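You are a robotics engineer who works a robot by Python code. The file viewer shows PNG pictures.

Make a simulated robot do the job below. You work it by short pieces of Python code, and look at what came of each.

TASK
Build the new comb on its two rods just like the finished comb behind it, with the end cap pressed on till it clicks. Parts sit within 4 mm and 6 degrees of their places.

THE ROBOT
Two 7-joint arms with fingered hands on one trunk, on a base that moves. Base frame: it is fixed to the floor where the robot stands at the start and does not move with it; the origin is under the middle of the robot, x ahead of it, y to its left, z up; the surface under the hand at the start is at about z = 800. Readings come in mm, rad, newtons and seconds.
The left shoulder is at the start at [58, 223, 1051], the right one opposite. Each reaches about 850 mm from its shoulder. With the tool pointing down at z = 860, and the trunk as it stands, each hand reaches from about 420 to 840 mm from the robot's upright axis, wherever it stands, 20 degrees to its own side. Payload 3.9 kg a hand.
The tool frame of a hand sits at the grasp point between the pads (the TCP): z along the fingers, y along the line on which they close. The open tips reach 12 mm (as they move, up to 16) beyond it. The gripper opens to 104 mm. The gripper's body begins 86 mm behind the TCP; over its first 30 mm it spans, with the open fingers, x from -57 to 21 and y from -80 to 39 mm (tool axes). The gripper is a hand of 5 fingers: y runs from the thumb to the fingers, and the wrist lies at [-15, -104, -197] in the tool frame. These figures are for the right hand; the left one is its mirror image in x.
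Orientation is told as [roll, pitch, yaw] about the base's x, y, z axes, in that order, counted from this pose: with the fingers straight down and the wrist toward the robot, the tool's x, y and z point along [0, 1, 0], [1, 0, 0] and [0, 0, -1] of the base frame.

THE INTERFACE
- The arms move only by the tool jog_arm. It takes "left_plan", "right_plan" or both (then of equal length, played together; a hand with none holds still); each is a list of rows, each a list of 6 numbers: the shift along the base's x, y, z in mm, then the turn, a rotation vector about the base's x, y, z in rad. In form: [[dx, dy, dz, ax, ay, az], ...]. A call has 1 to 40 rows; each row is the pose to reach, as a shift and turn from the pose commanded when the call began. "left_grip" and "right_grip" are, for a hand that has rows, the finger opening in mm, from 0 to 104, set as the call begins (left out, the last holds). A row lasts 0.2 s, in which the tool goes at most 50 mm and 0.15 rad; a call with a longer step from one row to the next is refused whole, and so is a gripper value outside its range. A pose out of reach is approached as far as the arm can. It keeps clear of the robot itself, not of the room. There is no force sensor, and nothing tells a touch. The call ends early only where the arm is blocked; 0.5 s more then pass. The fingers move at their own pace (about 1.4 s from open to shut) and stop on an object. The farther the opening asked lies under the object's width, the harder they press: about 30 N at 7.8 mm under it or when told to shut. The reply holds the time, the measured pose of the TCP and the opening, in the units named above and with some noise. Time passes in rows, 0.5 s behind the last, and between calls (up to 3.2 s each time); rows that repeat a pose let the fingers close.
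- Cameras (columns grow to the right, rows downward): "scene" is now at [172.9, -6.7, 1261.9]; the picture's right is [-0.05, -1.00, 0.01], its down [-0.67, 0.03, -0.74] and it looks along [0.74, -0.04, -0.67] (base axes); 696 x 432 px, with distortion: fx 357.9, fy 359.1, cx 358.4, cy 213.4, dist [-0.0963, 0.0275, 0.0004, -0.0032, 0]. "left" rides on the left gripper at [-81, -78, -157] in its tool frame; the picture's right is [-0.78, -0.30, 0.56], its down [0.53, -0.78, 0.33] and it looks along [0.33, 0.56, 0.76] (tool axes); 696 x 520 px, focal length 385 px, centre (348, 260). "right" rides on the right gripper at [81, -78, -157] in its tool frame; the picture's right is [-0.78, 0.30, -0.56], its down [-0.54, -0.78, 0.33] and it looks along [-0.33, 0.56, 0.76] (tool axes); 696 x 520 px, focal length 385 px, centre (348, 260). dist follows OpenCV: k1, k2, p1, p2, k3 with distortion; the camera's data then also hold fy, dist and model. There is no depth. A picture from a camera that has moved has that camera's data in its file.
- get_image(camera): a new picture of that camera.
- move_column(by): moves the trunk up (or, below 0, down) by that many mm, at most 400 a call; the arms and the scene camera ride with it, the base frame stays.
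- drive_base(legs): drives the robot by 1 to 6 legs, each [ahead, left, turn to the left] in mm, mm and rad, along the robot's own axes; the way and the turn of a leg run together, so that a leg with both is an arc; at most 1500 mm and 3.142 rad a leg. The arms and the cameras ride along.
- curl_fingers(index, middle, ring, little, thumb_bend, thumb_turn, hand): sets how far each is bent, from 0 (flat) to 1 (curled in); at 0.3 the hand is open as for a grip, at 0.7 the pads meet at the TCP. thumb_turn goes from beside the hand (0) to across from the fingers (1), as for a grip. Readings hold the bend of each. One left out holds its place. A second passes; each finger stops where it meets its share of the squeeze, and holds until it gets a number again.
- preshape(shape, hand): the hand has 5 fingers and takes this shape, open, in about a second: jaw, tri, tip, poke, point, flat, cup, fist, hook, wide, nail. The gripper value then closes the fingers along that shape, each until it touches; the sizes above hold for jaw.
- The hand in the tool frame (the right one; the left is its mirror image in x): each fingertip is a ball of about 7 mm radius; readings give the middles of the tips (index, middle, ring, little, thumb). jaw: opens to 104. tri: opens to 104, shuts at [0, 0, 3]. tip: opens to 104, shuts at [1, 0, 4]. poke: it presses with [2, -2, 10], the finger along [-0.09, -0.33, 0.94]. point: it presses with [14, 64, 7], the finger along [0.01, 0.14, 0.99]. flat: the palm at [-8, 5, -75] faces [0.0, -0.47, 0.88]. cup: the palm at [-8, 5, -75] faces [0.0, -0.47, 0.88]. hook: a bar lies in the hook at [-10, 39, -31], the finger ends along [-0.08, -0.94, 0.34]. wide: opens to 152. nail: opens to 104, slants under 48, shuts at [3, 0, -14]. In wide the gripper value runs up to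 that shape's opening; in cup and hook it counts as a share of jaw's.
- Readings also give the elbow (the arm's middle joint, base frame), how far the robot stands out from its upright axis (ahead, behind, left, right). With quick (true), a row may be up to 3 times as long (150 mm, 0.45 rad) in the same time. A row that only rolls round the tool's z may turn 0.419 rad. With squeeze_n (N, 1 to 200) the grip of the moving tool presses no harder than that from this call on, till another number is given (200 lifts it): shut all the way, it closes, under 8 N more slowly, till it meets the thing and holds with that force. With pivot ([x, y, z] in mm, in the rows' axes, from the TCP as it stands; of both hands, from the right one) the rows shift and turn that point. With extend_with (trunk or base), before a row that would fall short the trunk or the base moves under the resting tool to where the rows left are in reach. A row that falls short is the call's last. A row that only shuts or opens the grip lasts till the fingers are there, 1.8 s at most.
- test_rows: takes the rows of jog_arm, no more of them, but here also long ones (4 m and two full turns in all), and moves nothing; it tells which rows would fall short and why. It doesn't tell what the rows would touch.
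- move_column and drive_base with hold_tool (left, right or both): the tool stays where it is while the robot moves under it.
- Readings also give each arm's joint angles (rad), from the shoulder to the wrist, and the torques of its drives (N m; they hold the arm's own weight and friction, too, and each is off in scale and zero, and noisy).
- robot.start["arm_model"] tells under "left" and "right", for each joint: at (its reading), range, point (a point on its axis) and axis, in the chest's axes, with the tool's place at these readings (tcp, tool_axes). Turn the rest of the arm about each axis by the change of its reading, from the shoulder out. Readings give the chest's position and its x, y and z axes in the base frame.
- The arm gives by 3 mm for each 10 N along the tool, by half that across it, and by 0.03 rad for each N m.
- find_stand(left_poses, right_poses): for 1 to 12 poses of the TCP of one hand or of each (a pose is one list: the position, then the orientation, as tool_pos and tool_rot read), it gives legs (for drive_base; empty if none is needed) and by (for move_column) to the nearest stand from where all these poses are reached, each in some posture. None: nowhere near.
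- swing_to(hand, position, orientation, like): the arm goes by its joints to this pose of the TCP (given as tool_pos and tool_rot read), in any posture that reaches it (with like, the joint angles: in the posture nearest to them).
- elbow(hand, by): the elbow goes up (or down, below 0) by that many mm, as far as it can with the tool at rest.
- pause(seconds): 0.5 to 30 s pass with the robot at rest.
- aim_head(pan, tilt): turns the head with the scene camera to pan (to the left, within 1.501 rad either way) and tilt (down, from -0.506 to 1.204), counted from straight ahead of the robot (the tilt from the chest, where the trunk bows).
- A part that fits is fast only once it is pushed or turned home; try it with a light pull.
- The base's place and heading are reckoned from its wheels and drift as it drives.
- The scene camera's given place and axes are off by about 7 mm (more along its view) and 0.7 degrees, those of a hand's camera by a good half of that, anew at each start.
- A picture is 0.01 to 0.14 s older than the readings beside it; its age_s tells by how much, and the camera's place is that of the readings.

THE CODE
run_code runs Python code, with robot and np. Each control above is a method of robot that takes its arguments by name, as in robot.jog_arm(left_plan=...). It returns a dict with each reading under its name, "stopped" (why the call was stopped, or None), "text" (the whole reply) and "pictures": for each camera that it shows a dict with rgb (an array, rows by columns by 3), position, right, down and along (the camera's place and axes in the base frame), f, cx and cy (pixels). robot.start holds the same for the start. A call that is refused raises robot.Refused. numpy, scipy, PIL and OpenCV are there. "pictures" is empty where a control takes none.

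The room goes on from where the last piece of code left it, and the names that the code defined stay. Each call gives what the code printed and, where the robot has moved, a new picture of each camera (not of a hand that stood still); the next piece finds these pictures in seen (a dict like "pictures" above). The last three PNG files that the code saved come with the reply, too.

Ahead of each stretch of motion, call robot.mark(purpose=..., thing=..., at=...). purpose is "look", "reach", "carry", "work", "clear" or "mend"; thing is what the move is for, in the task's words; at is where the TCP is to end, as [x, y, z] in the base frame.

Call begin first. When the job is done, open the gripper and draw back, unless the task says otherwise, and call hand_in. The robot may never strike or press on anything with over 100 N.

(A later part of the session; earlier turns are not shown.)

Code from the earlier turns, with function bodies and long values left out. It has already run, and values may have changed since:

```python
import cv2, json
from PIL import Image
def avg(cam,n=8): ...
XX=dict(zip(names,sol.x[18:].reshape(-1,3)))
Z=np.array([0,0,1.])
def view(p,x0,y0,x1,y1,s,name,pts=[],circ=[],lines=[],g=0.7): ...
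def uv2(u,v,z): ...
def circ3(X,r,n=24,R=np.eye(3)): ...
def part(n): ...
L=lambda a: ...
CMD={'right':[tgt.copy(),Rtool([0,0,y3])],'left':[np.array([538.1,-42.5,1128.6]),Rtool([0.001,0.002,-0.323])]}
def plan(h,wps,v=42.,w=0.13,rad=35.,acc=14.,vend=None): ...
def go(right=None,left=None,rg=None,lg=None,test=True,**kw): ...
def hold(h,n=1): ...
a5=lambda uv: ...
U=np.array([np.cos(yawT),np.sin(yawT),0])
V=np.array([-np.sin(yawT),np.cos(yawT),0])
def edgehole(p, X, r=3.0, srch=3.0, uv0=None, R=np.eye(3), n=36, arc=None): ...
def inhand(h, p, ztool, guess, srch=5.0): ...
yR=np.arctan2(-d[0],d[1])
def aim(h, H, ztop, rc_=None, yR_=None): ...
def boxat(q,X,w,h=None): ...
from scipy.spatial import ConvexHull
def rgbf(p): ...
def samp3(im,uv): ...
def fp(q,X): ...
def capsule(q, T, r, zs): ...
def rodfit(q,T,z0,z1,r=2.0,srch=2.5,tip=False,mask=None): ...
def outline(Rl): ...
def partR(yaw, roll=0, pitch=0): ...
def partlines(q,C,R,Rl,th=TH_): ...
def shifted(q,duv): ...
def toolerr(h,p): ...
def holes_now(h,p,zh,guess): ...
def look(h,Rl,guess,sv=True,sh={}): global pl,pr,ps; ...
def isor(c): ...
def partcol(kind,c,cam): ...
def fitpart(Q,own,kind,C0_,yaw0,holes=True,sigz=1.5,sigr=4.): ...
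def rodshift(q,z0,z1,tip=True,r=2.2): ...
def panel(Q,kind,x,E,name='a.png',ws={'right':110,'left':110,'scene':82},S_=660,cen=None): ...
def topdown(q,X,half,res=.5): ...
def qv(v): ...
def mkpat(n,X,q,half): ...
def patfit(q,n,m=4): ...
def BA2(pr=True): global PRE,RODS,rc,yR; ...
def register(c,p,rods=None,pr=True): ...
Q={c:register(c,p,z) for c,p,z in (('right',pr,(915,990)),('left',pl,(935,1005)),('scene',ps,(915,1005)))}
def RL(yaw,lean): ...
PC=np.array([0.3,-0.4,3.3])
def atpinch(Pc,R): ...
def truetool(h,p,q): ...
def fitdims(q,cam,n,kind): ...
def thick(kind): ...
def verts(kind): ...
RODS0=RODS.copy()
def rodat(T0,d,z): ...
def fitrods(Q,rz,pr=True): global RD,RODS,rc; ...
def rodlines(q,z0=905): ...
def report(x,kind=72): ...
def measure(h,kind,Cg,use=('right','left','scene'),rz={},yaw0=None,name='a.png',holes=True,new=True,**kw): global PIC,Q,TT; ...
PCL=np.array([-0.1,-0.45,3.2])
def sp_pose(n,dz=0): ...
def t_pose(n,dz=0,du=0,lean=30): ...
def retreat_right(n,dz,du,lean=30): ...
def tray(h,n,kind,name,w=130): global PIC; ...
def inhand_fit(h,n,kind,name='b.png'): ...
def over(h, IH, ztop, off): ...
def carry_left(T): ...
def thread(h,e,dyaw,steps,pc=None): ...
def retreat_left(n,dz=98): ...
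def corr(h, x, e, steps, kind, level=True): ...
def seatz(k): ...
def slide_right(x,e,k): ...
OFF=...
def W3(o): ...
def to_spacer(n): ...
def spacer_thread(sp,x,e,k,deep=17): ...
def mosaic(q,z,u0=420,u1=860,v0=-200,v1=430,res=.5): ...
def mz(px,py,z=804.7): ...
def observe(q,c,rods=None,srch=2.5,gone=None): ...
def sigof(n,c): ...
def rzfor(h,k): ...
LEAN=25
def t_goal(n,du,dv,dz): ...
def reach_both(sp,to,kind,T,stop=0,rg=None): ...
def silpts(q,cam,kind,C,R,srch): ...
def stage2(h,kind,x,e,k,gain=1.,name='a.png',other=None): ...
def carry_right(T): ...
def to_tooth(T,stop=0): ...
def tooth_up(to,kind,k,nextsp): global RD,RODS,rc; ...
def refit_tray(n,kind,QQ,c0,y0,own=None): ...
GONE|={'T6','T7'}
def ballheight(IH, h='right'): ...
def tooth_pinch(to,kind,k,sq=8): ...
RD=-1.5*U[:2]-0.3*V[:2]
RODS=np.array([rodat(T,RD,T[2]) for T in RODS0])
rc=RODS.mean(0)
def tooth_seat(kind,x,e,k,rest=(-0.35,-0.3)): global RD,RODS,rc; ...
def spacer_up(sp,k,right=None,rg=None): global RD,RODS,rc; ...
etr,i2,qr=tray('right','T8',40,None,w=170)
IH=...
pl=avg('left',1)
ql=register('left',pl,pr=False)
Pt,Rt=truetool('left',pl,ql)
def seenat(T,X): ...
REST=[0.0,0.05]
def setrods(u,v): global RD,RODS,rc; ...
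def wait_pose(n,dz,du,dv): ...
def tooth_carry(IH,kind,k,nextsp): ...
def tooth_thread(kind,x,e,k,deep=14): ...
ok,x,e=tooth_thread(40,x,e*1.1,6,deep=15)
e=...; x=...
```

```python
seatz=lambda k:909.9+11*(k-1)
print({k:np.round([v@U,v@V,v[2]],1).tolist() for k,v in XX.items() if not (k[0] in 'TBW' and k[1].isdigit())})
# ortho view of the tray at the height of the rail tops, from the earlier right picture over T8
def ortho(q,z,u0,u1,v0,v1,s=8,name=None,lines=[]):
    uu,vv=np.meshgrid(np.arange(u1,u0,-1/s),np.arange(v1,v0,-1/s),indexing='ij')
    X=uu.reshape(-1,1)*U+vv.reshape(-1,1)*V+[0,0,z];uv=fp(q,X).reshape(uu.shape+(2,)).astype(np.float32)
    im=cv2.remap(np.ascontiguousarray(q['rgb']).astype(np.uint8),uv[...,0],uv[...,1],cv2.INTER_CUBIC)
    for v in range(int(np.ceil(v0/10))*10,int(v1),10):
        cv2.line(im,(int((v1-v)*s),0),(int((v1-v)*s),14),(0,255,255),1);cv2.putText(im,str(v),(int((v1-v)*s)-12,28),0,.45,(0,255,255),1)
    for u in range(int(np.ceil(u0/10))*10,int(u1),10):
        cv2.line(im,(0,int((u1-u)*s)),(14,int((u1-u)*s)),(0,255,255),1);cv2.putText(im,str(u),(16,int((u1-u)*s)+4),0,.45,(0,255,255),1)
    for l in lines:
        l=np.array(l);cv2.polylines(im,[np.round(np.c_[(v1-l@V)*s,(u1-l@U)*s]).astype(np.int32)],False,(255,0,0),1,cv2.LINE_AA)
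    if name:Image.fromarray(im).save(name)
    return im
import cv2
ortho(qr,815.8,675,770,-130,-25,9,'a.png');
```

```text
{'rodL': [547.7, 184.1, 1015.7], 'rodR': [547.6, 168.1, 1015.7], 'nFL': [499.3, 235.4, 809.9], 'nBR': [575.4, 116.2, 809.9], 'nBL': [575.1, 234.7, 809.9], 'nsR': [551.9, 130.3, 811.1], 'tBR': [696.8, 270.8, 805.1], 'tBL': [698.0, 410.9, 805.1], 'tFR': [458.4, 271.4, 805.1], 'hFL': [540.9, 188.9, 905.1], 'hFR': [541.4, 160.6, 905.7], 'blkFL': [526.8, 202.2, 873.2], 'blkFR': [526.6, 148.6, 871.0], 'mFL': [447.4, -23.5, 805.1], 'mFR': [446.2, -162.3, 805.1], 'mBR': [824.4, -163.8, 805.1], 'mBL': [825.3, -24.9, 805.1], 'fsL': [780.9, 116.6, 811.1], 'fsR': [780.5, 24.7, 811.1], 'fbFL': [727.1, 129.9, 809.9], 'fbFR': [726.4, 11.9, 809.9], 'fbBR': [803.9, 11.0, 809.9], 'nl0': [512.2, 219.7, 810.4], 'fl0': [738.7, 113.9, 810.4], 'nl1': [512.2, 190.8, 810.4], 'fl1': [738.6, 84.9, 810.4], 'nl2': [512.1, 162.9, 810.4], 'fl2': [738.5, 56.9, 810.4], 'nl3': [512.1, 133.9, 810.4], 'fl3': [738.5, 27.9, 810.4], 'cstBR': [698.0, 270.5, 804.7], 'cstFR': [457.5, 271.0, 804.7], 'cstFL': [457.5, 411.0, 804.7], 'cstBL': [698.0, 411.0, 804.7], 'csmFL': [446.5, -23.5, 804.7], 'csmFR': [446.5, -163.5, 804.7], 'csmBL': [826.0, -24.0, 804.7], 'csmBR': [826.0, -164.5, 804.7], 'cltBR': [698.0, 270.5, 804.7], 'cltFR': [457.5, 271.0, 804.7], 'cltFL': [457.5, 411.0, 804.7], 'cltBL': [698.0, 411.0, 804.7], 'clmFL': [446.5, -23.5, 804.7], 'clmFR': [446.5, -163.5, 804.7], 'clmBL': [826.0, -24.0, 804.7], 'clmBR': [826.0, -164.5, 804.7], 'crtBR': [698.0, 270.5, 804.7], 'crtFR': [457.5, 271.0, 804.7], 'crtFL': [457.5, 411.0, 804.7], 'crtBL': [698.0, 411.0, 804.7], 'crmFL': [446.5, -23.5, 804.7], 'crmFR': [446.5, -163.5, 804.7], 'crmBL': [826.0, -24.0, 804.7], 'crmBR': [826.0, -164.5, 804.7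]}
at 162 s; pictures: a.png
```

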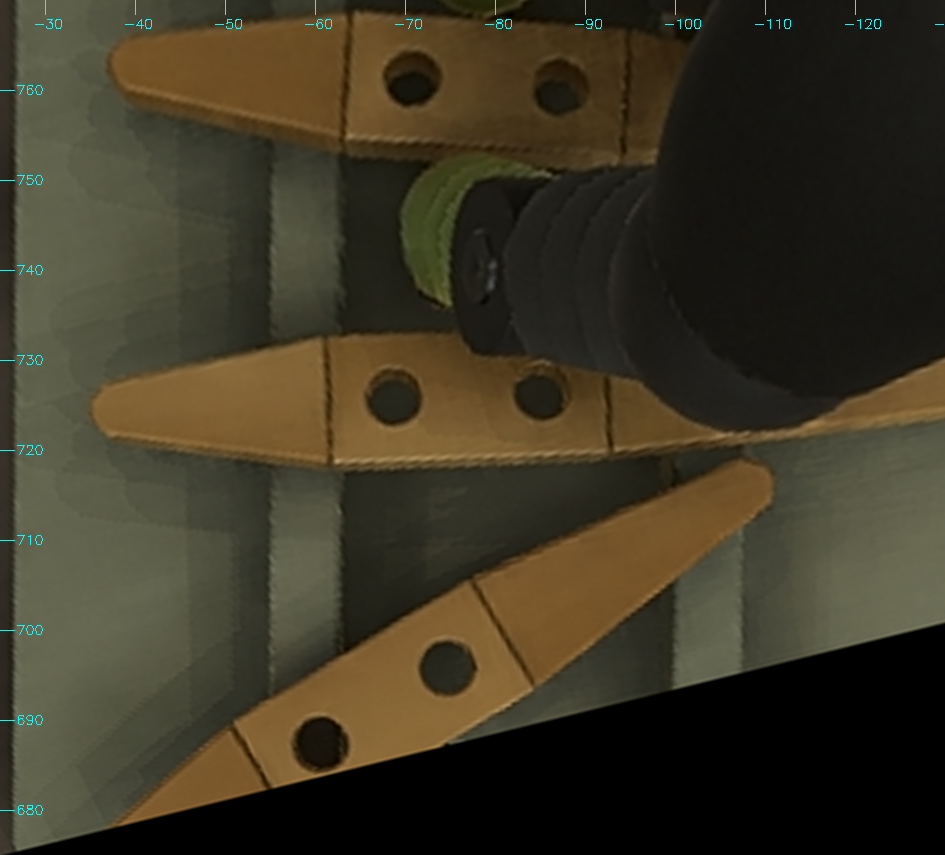

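```python
def t6_goal(dz=-0.4,s=-9.8,dn=-0.3):
    c,y=part('T6');ax=partR(y)[:,0];ax=ax*np.sign(ax@V);nr=np.cross(ax,Z);R=RL(yR+np.radians(23),LEAN)
    return (c+s*ax+dn*nr+[0,0,dz-3]-R@PC-W3(OFF['rt']),R)
OFF['rt']=np.array([0.0,0.0,-0.2]);TG=t6_goal();print((TG[0]+TG[1]@PC)@U,(TG[0]+TG[1]@PC)@V)
etl,etr=reach_both('B5','T6',48,TG,stop=12)
```

```text
696.4818262783389 -76.25147480967871
right rows 12 cmd [ 647.68 -270.27  833.46] err [-0.98 -1.73 -0.46] rot err [ 0.07  0.24 -0.19] gap 20.5 tips [[0.3, 15.8, 4.3], [-9.1, -3.5, -48.2], [0.1, -16.5, 2.8]]
left rows 12 cmd [638.62 129.53 821.91] err [-1.02 -0.93 -1.21] rot err [-0.06 -0.22 -0.  ] gap 38.8 tips [[-0.7, 26.3, 3.9], [9.4, -3.8, -48.4], [-0.3, -26.7, 2.6]]
 reg left 13 0 med 0.38 d [-0.36  0.59 -1.44] [-0.1   0.14  0.03] rods []
  left tool true-cmd uvz [-0.28 -1.16 -0.76] part mid in tool [0.26 0.19 2.44]
 reg right 7 0 med 0.24 d [-0.81 -0.12  0.67] [-0.02  0.02  0.04] rods []
  right tool true-cmd uvz [ 0.43 -1.75  0.43] part mid in tool [ 5.53 -1.25 19.26]
at 165 s; pictures: scene, right, left, c.png
```

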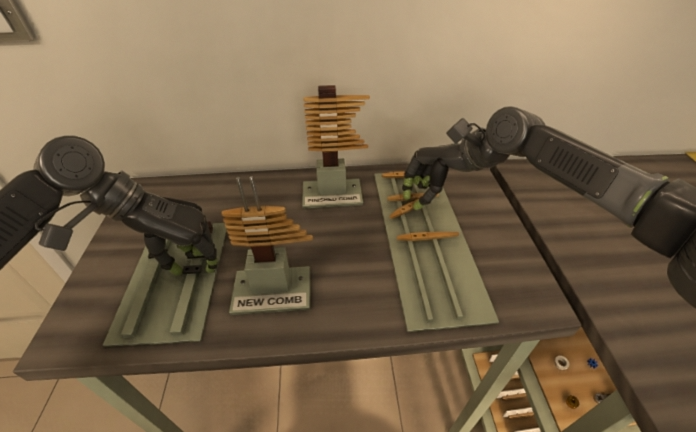

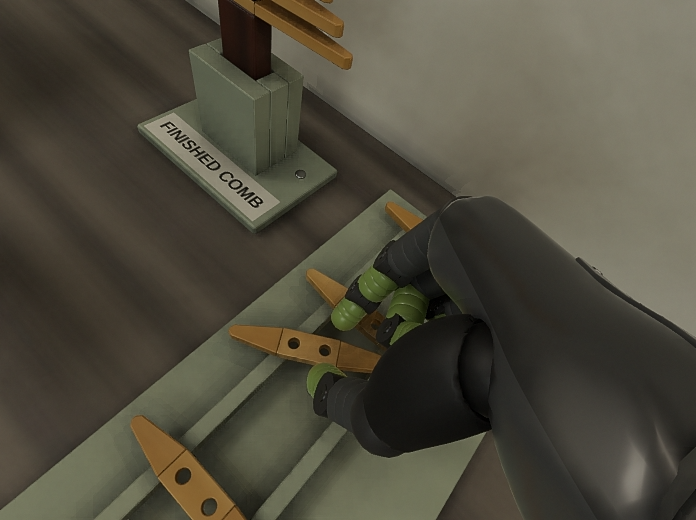

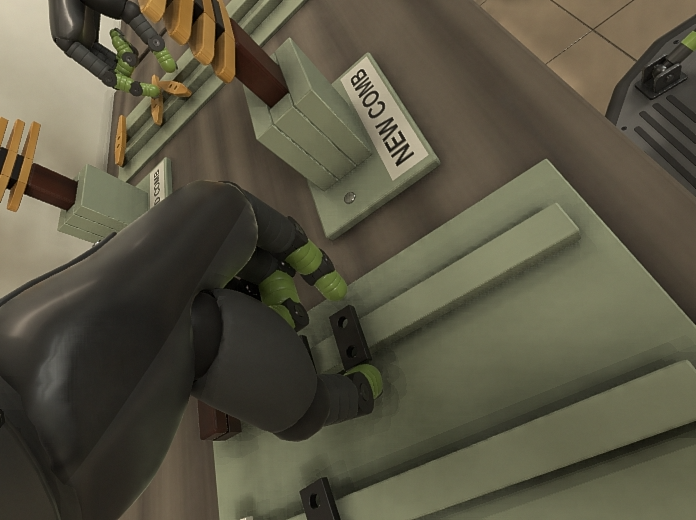

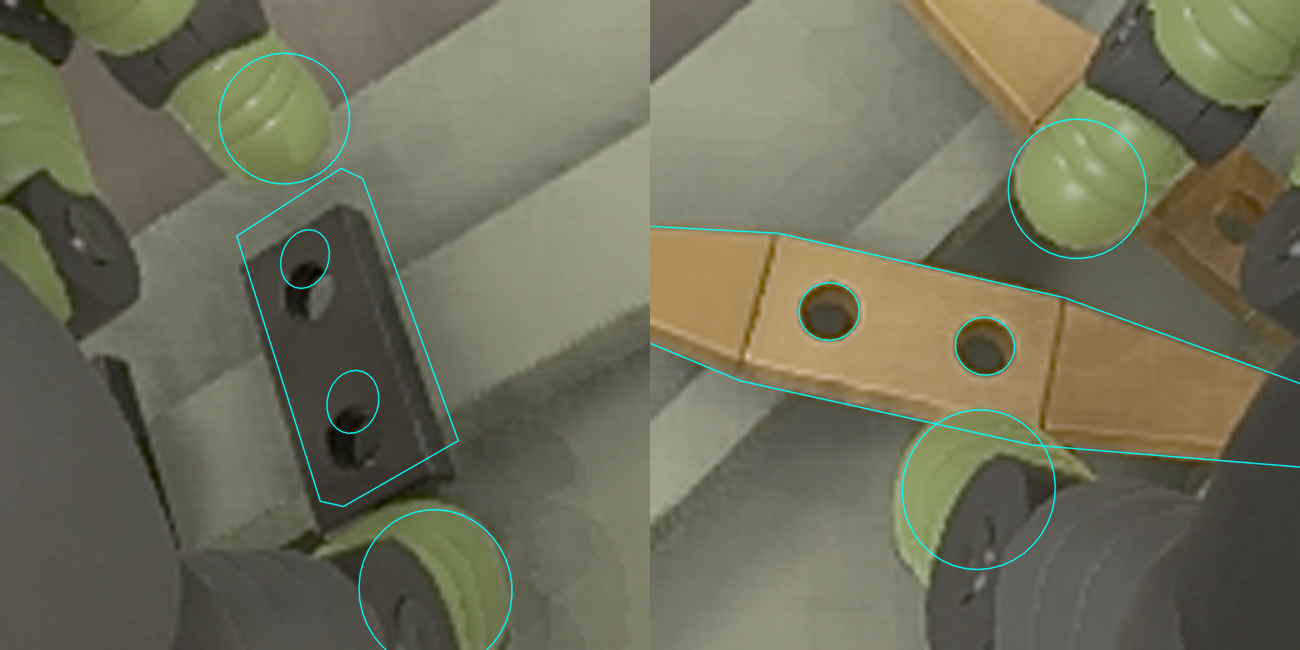

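```python
c0,y0=part('B5');ims=[]
for qq in (Q['left'],Q['right']):
    uv=fp(qq,c0+verts('B')@partR(y0).T);hv=ConvexHull(uv).vertices
    ims.append(view(qq,*boxat(qq,c0,80),7,None,lines=[uv[np.r_[hv,hv[0]]]]))
pl=avg('left',3);GONE.add('B5');ql=register('left',pl);ps=avg('scene',2);qs=register('scene',ps)
xx,E=refit_tray('B5','B',{'left':ql},c0+3.6*V+0.8*U,y0,own='left')
c1,y1=part('B5');uv=fp(ql,c1+verts('B')@partR(y1).T);hv=ConvexHull(uv).vertices
ims.append(view(ql,*boxat(ql,c1,140),4,None,lines=[uv[np.r_[hv,hv[0]]]]+[fp(ql,np.vstack([circ3(XX['B5'+s],3)]*2)[:25]) for s in 'ab']))
Image.fromarray(np.hstack(ims)).save('a.png')
Pt,Rt=truetool('left',pl,ql);print('part mid in tool',Rt.T@(c1-[0,0,2.5]-Pt),PCL)
```

```text
reg left 12 0 med 0.29 d [-0.3   0.51 -1.43] [-0.12  0.13  0.03] rods []
 reg scene 16 0 med 0.18 d [ 0.04 -0.07 -0.14] [ 0.   -0.01 -0.03] rods []
B5 577.6 305.4 821.2 yaw 0.4 [-0.49 -0.18]
part mid in tool [ 1.33 -3.04  2.46] [-0.1  -0.45  3.2 ]
at 165 s; pictures: a.png
```

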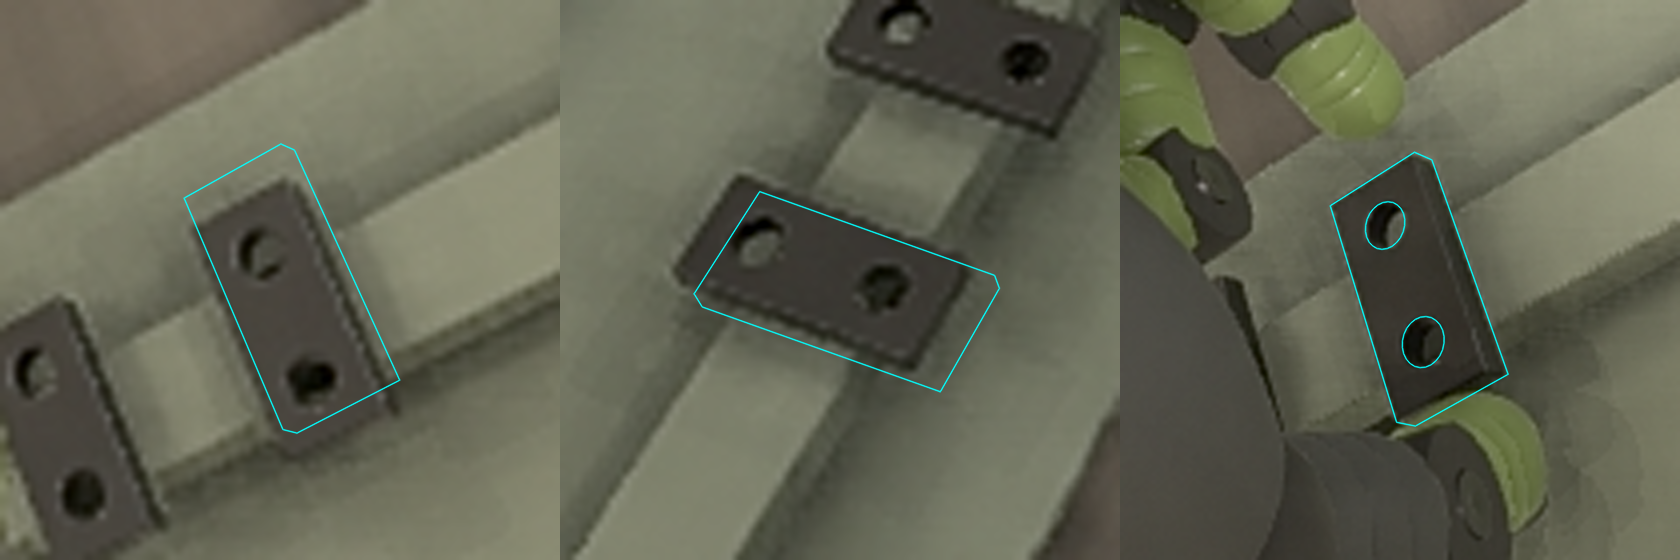

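```python
def spacer_up(sp,k,right=None,rg=None,shift=None):
    P,R=CMD['left']
    r=go(left=[(P+shift,R)] if shift is not None else hold('left'),lg=0,right=hold('right') if rg else None,rg=rg,squeeze_n=8,test=False);GONE.add(sp)
    if r['left_finger_gap']>30.5: r=go(left=hold('left'),test=False)
    assert 23<r['left_finger_gap']<30.5
    IH=inhand_fit('left',sp,sp[0],None);assert np.abs(IH[0]-[0,0,.7]).max()<3.5
    setrods(*REST)
    T=over('left',IH,1025.5,OFF['lr']+[0.4,-0.1,0.9])
    robot.mark(purpose="carry",thing=f"spacer {k} ({'dark' if sp[0]=='B' else 'white'})",at=L(T[0]-[0,0,19]))
    r=go(left=carry_left(T),right=right() if callable(right) else right)
    return measure('left',sp[0],np.r_[rc[:2],1025.5],use=('left','scene'),rz=rzfor('left',k),sigr=2)
REST=[-0.1,0.0]
OFF['rt']=np.array([0.2,-1.2,0.1]);TG=t6_goal(dz=-0.5)
x,e=spacer_up('B5',6,right=lambda:plan('right',[(TG[0]+[0,0,9],TG[1]),TG],v=3,acc=2,rad=3),rg=15.8,shift=2.6*V+1.2*U+[0,0,0.3])
etr,i2,qr=tray('right','T6',48,'c.png',w=170)
```

```text
right rows 1 cmd [ 647.68 -270.27  833.46] err [ 1.02 -0.93  0.94] rot err [ 0.07  0.24 -0.19] gap 16.0 tips [[1.0, 13.4, 3.6], [-7.8, -4.3, -47.5], [0.9, -15.3, 2.2]]
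left rows 1 cmd [640.5  131.69 822.21] err [-1.1  -1.69 -0.81] rot err [-0.06 -0.22 -0.  ] gap 27.9 tips [[-0.3, 20.3, 4.4], [9.4, -3.8, -48.4], [0.8, -23.7, 3.7]]
 reg left 12 0 med 0.32 d [ 0.33 -0.33 -0.08] [-0.01  0.08 -0.04] rods []
 in hand [ 0.23 -0.94  0.36] moved [ 0.07 -0.26 -0.04] yaw 0.02 roll,pitch [-0.44 -0.82]
right rows 10 cmd [ 647.82 -269.07  821.06] err [-0.22 -0.53  0.84] rot err [ 0.07  0.24 -0.19] gap 14.1 tips [[0.9, 15.0, 3.9], [-8.9, -4.2, -46.1], [0.3, -16.1, 2.9]]
left rows 10 cmd [ 575.1    15.18 1026.66] err [-2.3  -0.28 -1.86] rot err [-0.03 -0.08 -0.14] gap 26.7 tips [[0.9, 19.9, 4.2], [8.3, -3.3, -58.7], [0.1, -20.7, 3.3]]
 reg left 9 0 med 0.41 d [0.57 0.05 0.21] [0.04 0.04 0.01] rods []
 reg scene 20 0 med 0.20 d [-0.01 -0.04 -0.07] [-0.01 -0.01 -0.01] rods []
 rods moved u -0.26 v -0.22 {'left': [0.1, -0.0, 0.2, -0.3], 'scene': [-0.0, -0.1, 0.3, -0.1]}
 part: underside off u 0.51 v -0.51 z 1019.4, top z 1024.4, yaw -0.25 roll -0.2 pitch -0.4 grow [-0.17  0.13]
 tool true-cmd uvz [-0.15 -1.2  -2.8 ] part in tool [ 0.31 -0.57 -0.55] {'left': 73, 'scene': 28}
 reg right 7 0 med 0.31 d [0.01 0.97 0.01] [-0.05 -0.01 -0.05] rods []
  right tool true-cmd uvz [ 0.13 -0.33  1.36] part mid in tool [ 8.04 -1.82  7.77]
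at 169 s; pictures: scene, right, left, a.png, c.png
```

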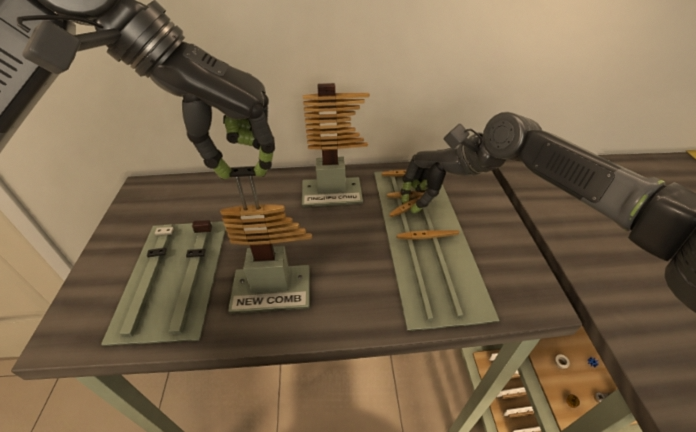

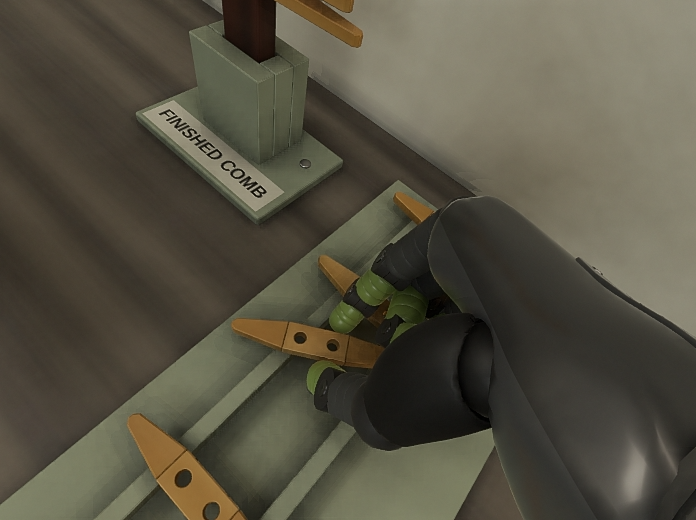

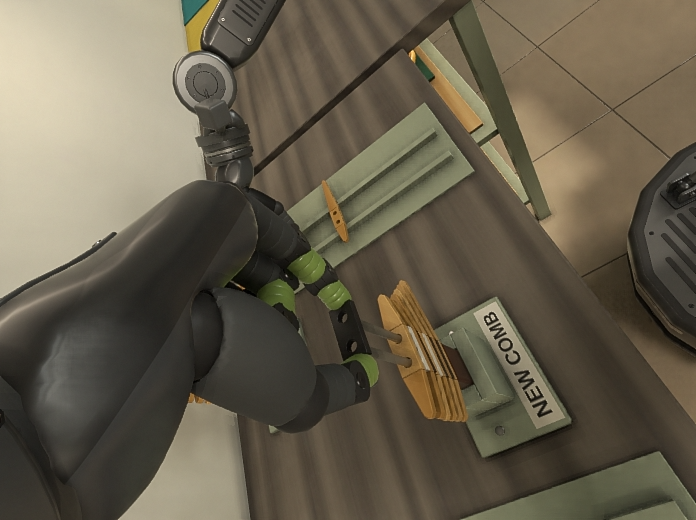

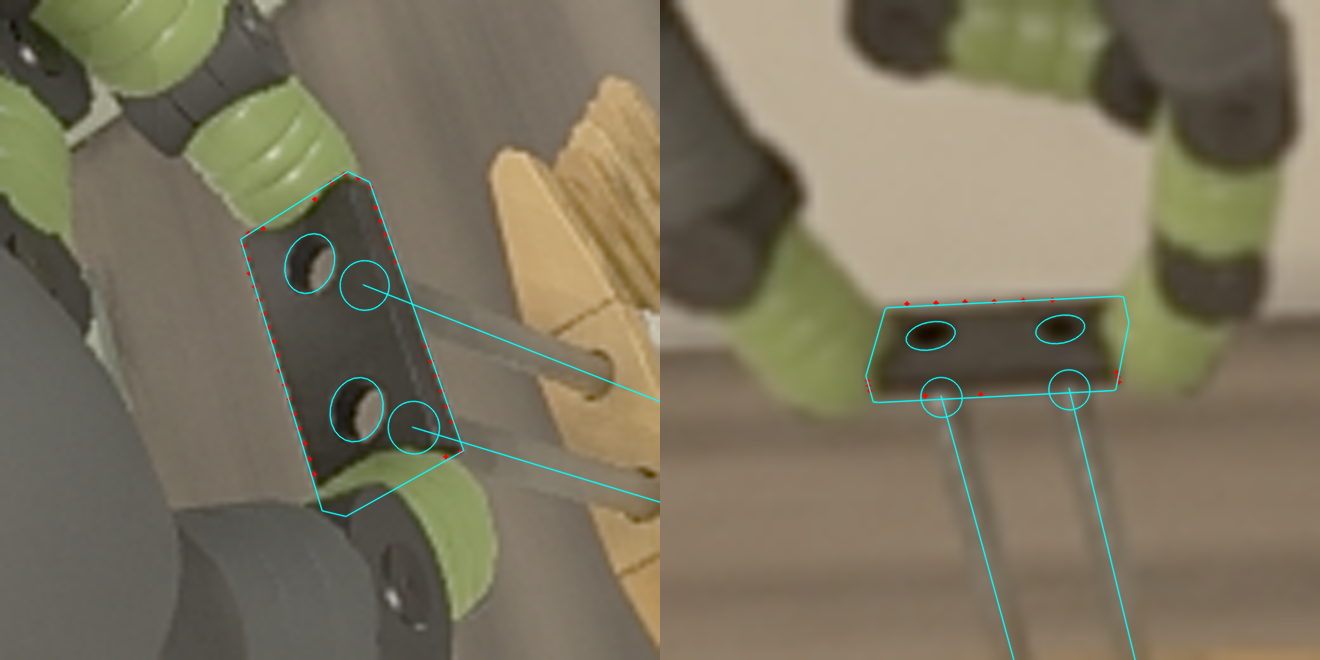

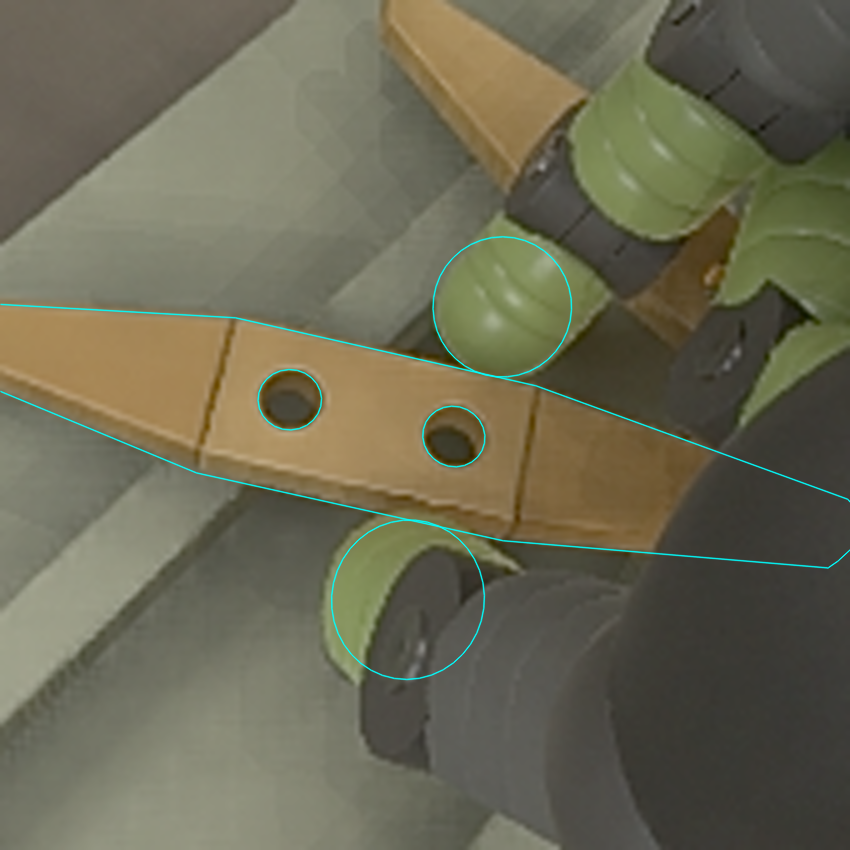

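```python
def spacer_thread(sp,x,e,k,deep=17,right=None):
    xx=x.copy();xx[4:6]=0
    st=[s for s in (0.5,2,4,6.5,10,14) if s<deep-1]+[deep]
    go(left=corr('left',xx,e*0.7,st,sp[0]),right=right,test=False)
    zt=x[2]-deep;z0=seatz(k)+12
    x2,e2=measure('left',sp[0],np.r_[rc[:2],zt],use=('left','scene'),rz={'left':(z0,992),'scene':(z0,995)} if z0<980 else {},holes=False,name='b.png',sigr=2)
    ok=abs(x2[2]-zt)<2.4 and np.linalg.norm(e2)<1.4 and np.abs(np.degrees(x2[4:6])).max()<8
    print('threaded',ok);return ok
P,R=CMD['right']
ok=spacer_thread('B5',x,e,6,deep=17,right=[(P+[0,0,-0.9]-0.6*V-0.4*U,R)])
etr,i2,qr=tray('right','T6',48,'c.png',w=170)
```

```text
right rows 7 cmd [ 647.27 -269.53  820.16] err [ 0.53 -0.17  0.74] rot err [ 0.07  0.24 -0.19] gap 14.5 tips [[0.9, 15.0, 3.9], [-8.9, -4.2, -46.1], [0.3, -16.1, 2.9]]
left rows 7 cmd [ 574.85   15.63 1009.66] err [-1.25 -1.33 -1.56] rot err [ 0.1  -0.06 -0.27] gap 24.9 tips [[-0.3, 16.3, 3.2], [8.1, -2.2, -58.4], [-1.1, -20.1, 3.3]]
 reg left 9 0 med 0.33 d [ 1.23 -0.03  0.56] [ 0.05  0.08 -0.01] rods []
 reg scene 19 0 med 0.26 d [-0.   -0.07 -0.05] [-0.   -0.01 -0.01] rods []
 rods moved u -0.05 v -0.37 {'left': [-0.4, 0.2, -0.7, 0.2], 'scene': [0.2, -0.1, -0.4, -0.0]}
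 part: underside off u -0.30 v 0.04 z 1003.4, top z 1008.4, yaw 1.53 roll -0.2 pitch 0.3 grow [-0.15  0.08]
 tool true-cmd uvz [ 0.22 -1.07 -1.58] part in tool [-0.28 -0.57 -0.35] {'left': 61, 'scene': 29}
threaded True
 reg right 7 0 med 0.19 d [ 0.15  0.81 -0.28] [-0.03  0.04  0.02] rods []
  right tool true-cmd uvz [-0.28  0.21  0.91] part mid in tool [ 8.38 -1.05  6.43]
at 171 s; pictures: scene, left, b.png, c.png
```

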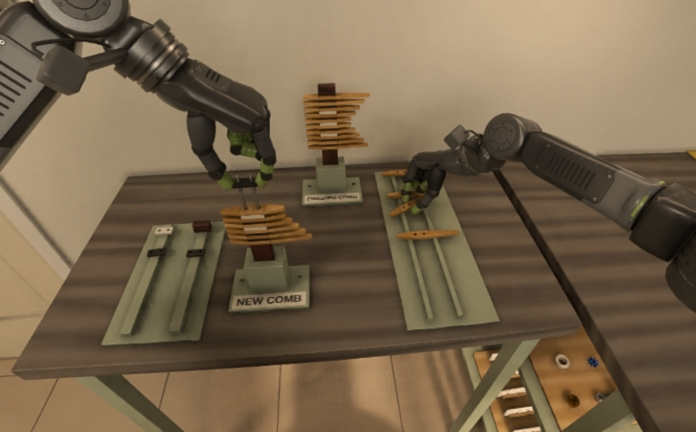

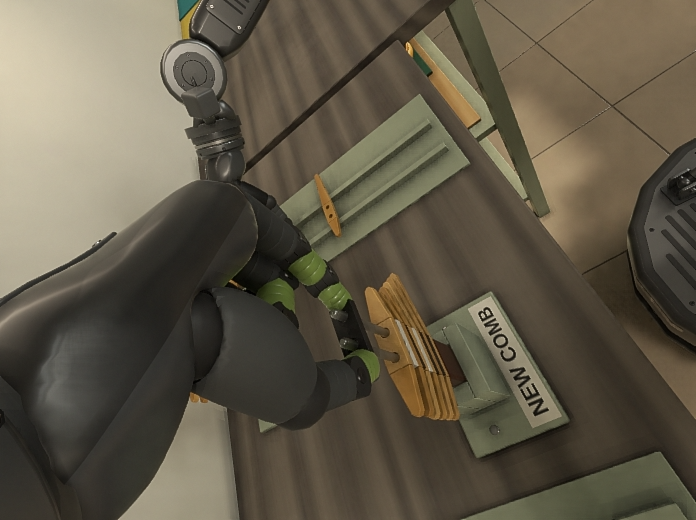

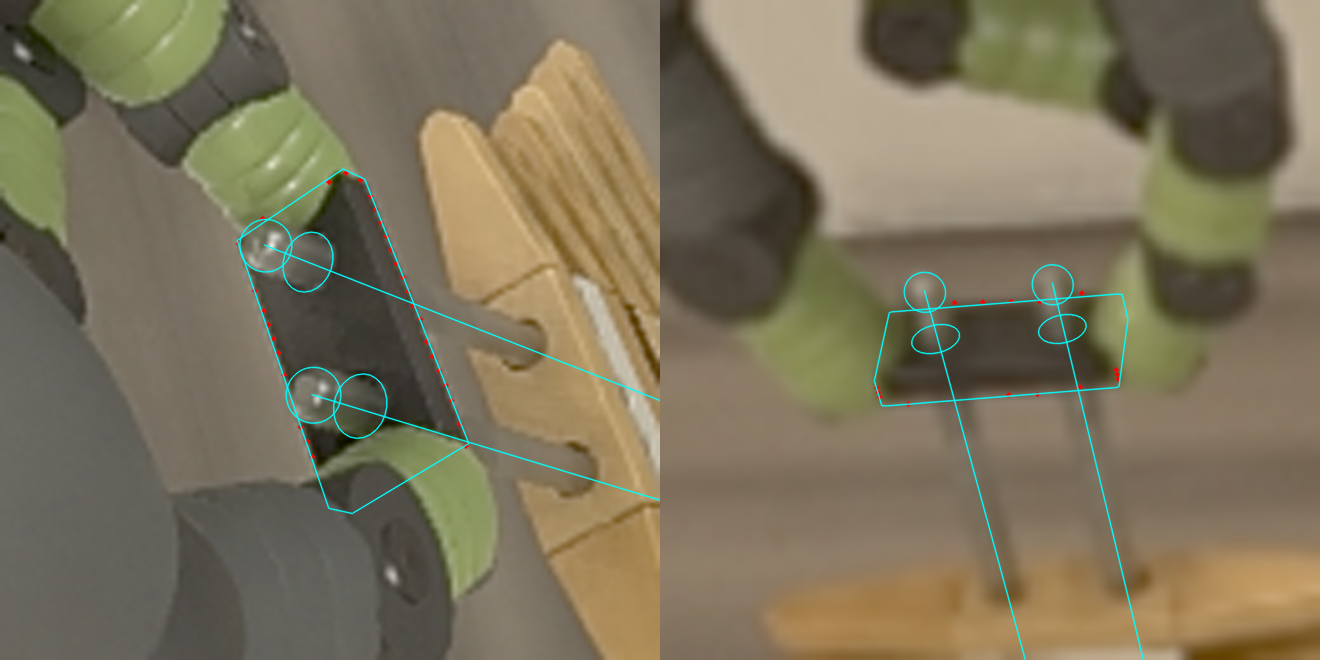

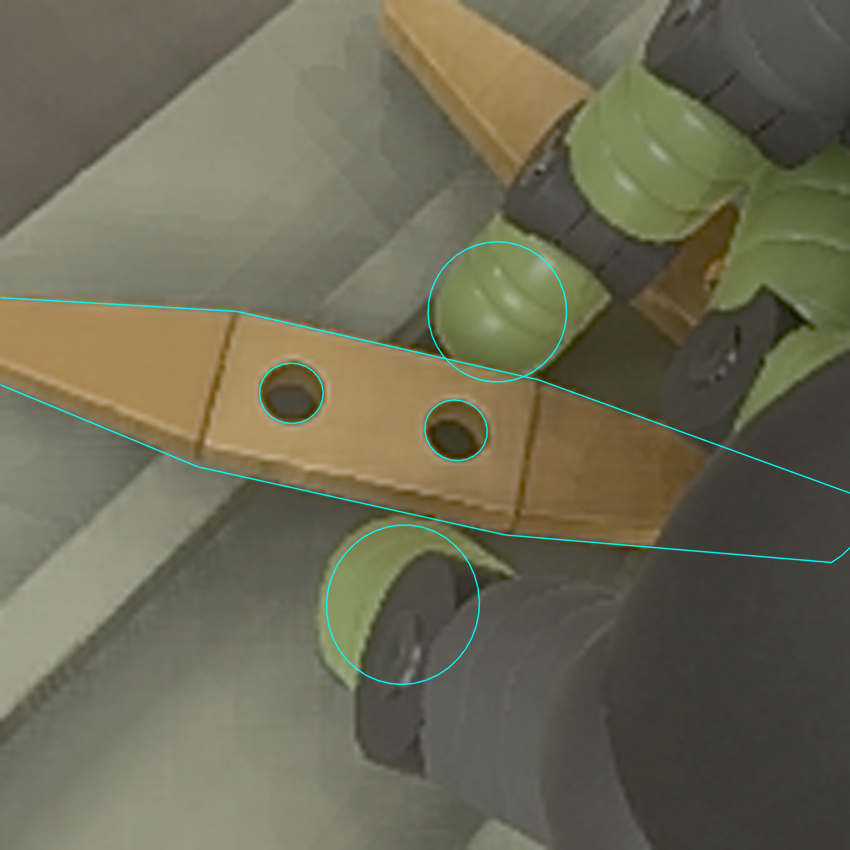

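```python
IH=tooth_pinch('T6',48,7)
```

```text
right rows 1 cmd [ 647.27 -269.53  820.16] err [ 0.63 -0.07  0.44] rot err [ 0.07  0.24 -0.19] gap 9.1 tips [[1.1, 11.3, 3.7], [-8.1, -2.9, -56.1], [0.2, -12.8, 3.7]]
left rows 1 cmd [ 574.85   15.63 1009.66] err [-1.35 -1.43 -1.36] rot err [ 0.04 -0.04 -0.39] gap 38.9 tips [[-0.9, 26.0, 3.7], [9.1, -4.2, -47.5], [0.3, -26.5, 2.8]]
 reg right 7 0 med 0.22 d [ 0.17  0.84 -0.31] [-0.03  0.04  0.02] rods []
 in hand [ 9.66 -1.16  3.38] moved [-0.02 -0.04  0.02] yaw -2.71 roll,pitch [-0.13  0.06]
ballheight -3.4807330880845497
at 172 s; pictures: scene, right, left, b.png, c.png
```

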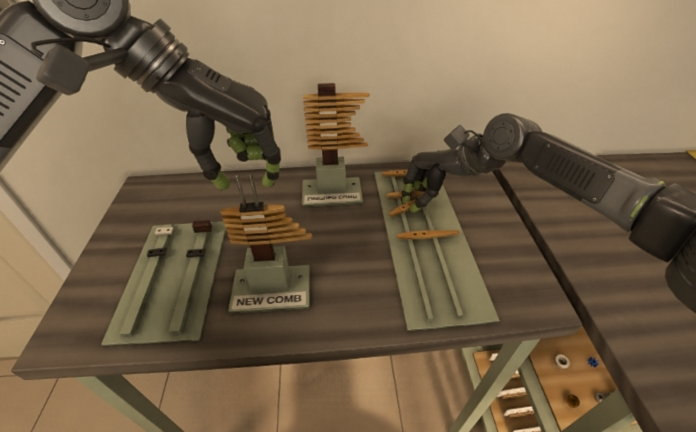

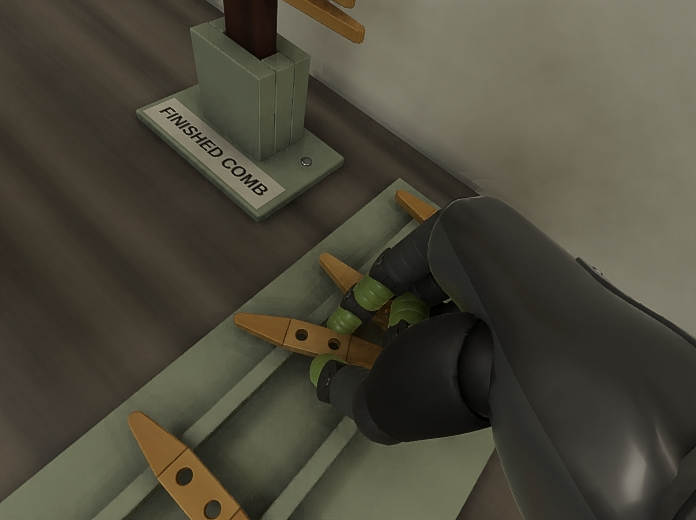

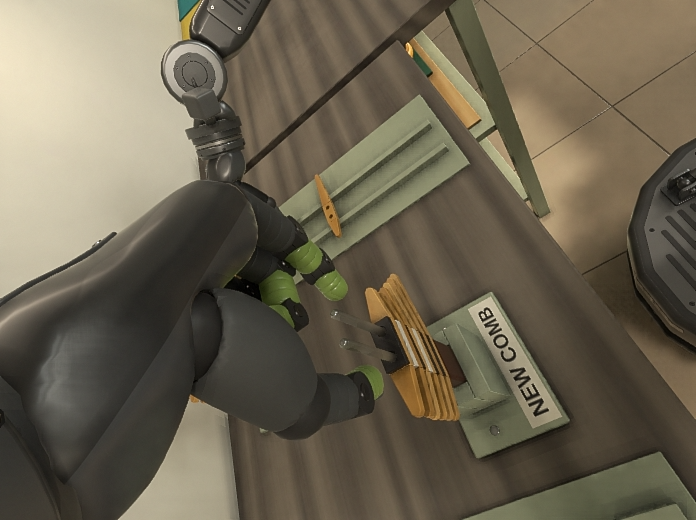

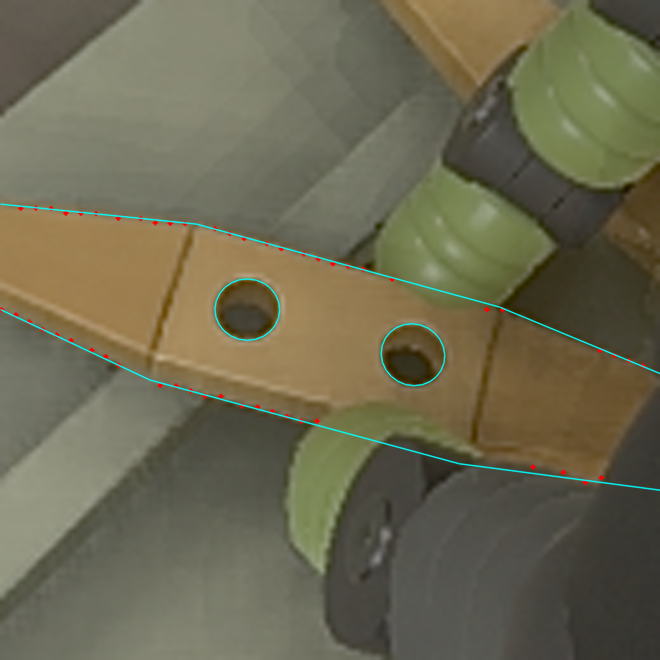

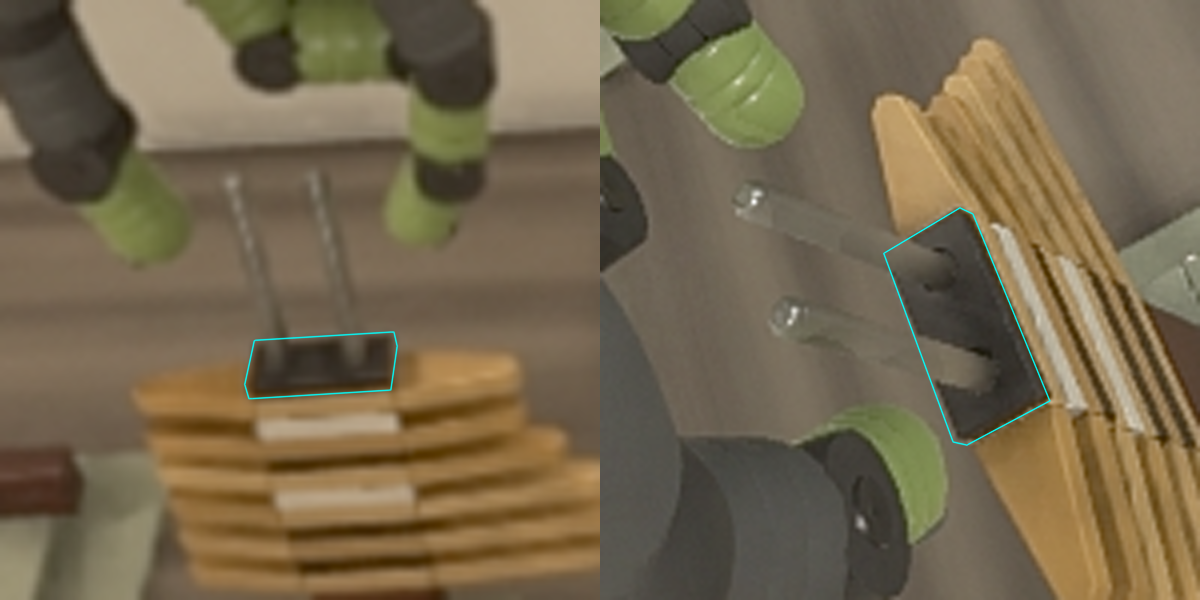

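```python
def tooth_carry(IH,kind,k,nextsp):
    assert ballheight(IH)<-2.1
    setrods(*REST)
    T=over('right',IH,1027.,OFF['rr']+[-0.3,0.6,0.3])
    robot.mark(purpose="carry",thing=f"tooth {k}",at=L(np.r_[T[0][:2],seatz(k)]))
    r=go(right=carry_right(T),left=retreat_left(nextsp))
    if r['right_finger_gap']<3: raise RuntimeError('empty hand')
    return measure('right',kind,np.r_[rc[:2],1027],rz=rzfor('right',k),sigr=2.5)
def to_spacer(n):
    T=sp_pose(n);T=(T[0]-W3(OFF['lt']),T[1]);return plan('left',[(T[0]+[0,0,36],T[1]),T],v=22,acc=4,rad=16)
WP=(uv2(565,325,972),sp_pose('W1')[1]);print(seenat(WP,np.r_[rc[:2],1018]))
x,e=tooth_carry(IH,48,7,WP)
print(e)
```

```text
[[252.47  83.86]]
right rows 13 cmd [ 571.05    5.79 1025.96] err [ 0.45 -1.69  0.44] rot err [-0.2   0.13  0.14] gap 9.1 tips [[1.1, 11.3, 3.7], [-8.3, -2.0, -59.2], [0.2, -12.8, 3.7]]
left rows 13 cmd [633.51 153.36 972.  ] err [-2.01 -1.26 -1.9 ] rot err [-0.32 -0.26  0.03] gap 38.9 tips [[-0.9, 26.0, 3.7], [8.9, -4.5, -46.6], [0.3, -26.5, 2.8]]
 reg right 6 0 med 0.15 d [-0.58 -0.2   1.17] [ 0.07 -0.03  0.  ] rods []
 reg left 14 0 med 0.27 d [ 0.   -0.27  0.24] [-0.1   0.05 -0.08] rods []
 reg scene 21 0 med 0.26 d [ 0.03 -0.03 -0.06] [-0.   -0.01 -0.02] rods []
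 rods moved u -0.45 v -0.23 {'right': [], 'left': [0.0, -0.2, 1.5, 2.2], 'scene': [0.1, -0.1, -0.2, 0.1]}
 part: underside off u -0.34 v -1.34 z 1021.4, top z 1027.4, yaw -0.07 roll 2.1 pitch 0.9 grow [-0.28 -0.03  0.04]
 tool true-cmd uvz [ 0.83 -1.86 -0.54] part in tool [10.43 -1.28  2.71] {'right': 148, 'left': 73, 'scene': 57}
[-0.7 -1.2  0. ]
at 176 s; pictures: scene, right, left, a.png
```

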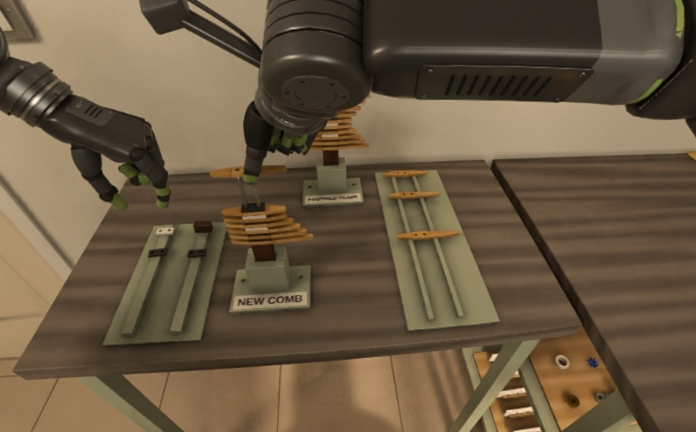

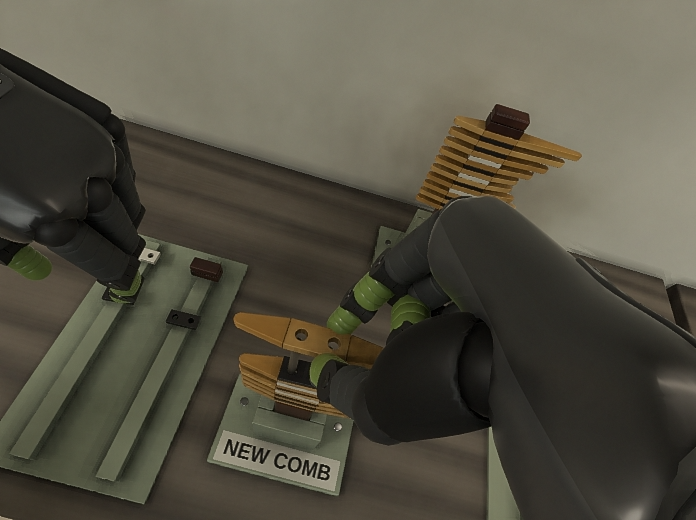

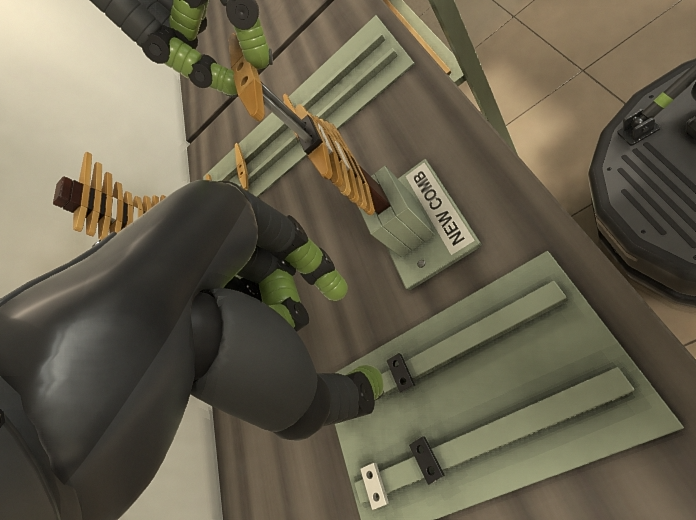

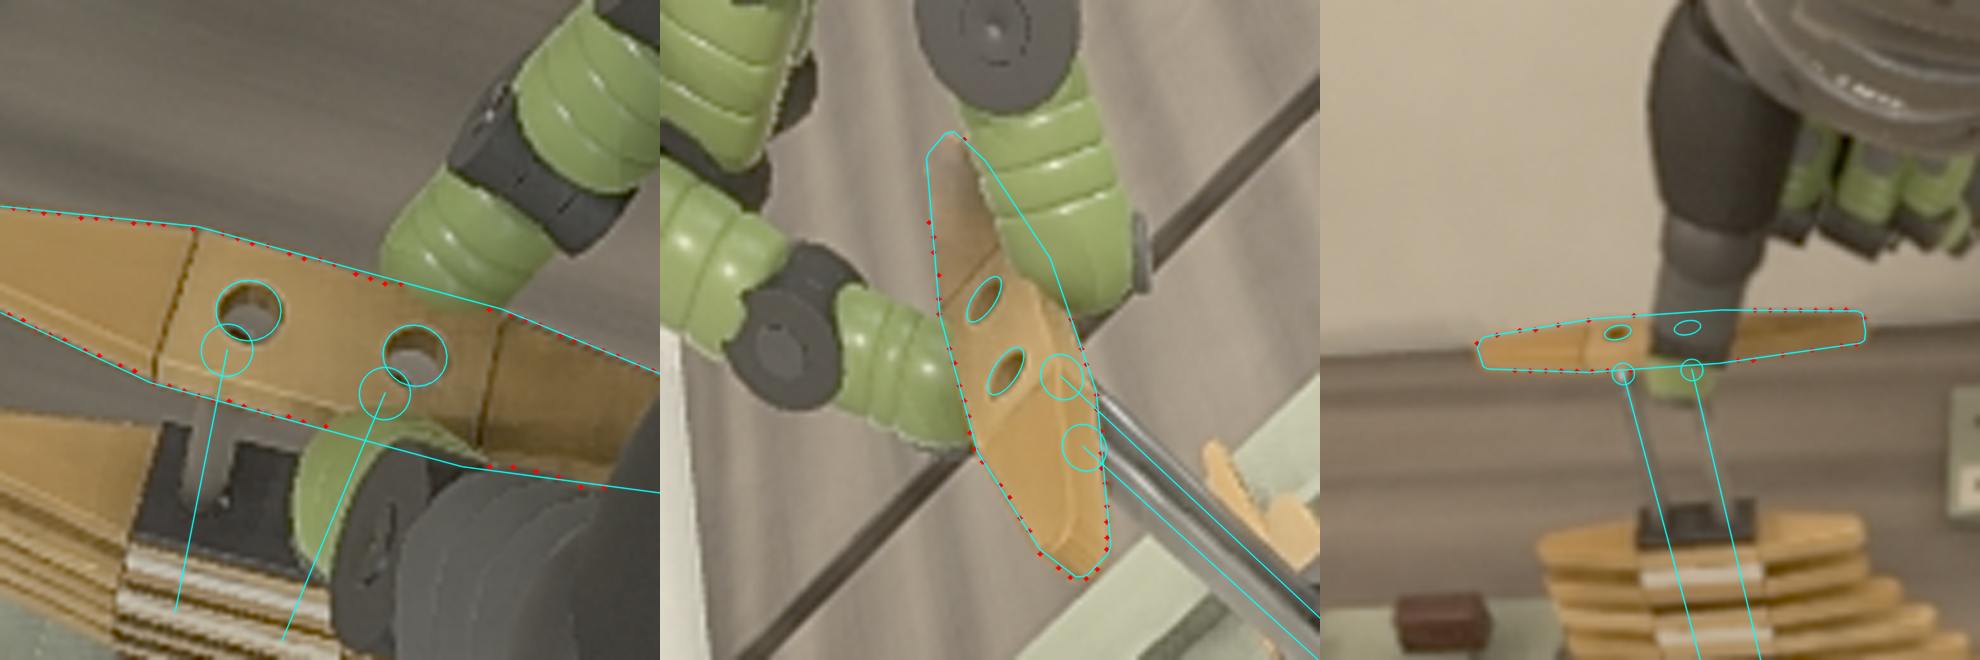

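```python
ok,x,e=tooth_thread(48,x,e*0.95,7,deep=16)
if ok: x,e=tooth_seat(48,x,e,7,rest=(-0.2,-0.1))
```

```text
right rows 7 cmd [ 571.43    6.53 1009.81] err [-0.23  0.67  0.29] rot err [-0.27  0.06  0.13] gap 9.9 tips [[1.2, 10.2, 4.2], [-8.3, -2.0, -59.2], [0.8, -10.9, 1.9]]
 reg right 8 0 med 0.07 d [ 0.22 -0.1   0.25] [0.12 0.09 0.01] rods []
 reg left 14 0 med 0.32 d [ 0.01 -0.2   0.34] [-0.09  0.05 -0.08] rods []
 reg scene 21 0 med 0.18 d [ 0.01 -0.   -0.02] [-0.01 -0.01 -0.03] rods []
 part: underside off u 0.38 v 1.43 z 1006.2, top z 1012.2, yaw -1.69 roll 1.1 pitch -1.7 grow [-0.25 -0.13 -0.05]
 tool true-cmd uvz [ 0.78 -0.46 -0.09] part in tool [10.93 -0.75  2.52] {'right': 131, 'left': 62, 'scene': 52}
threaded False
at 178 s; pictures: scene, right, b.png
```

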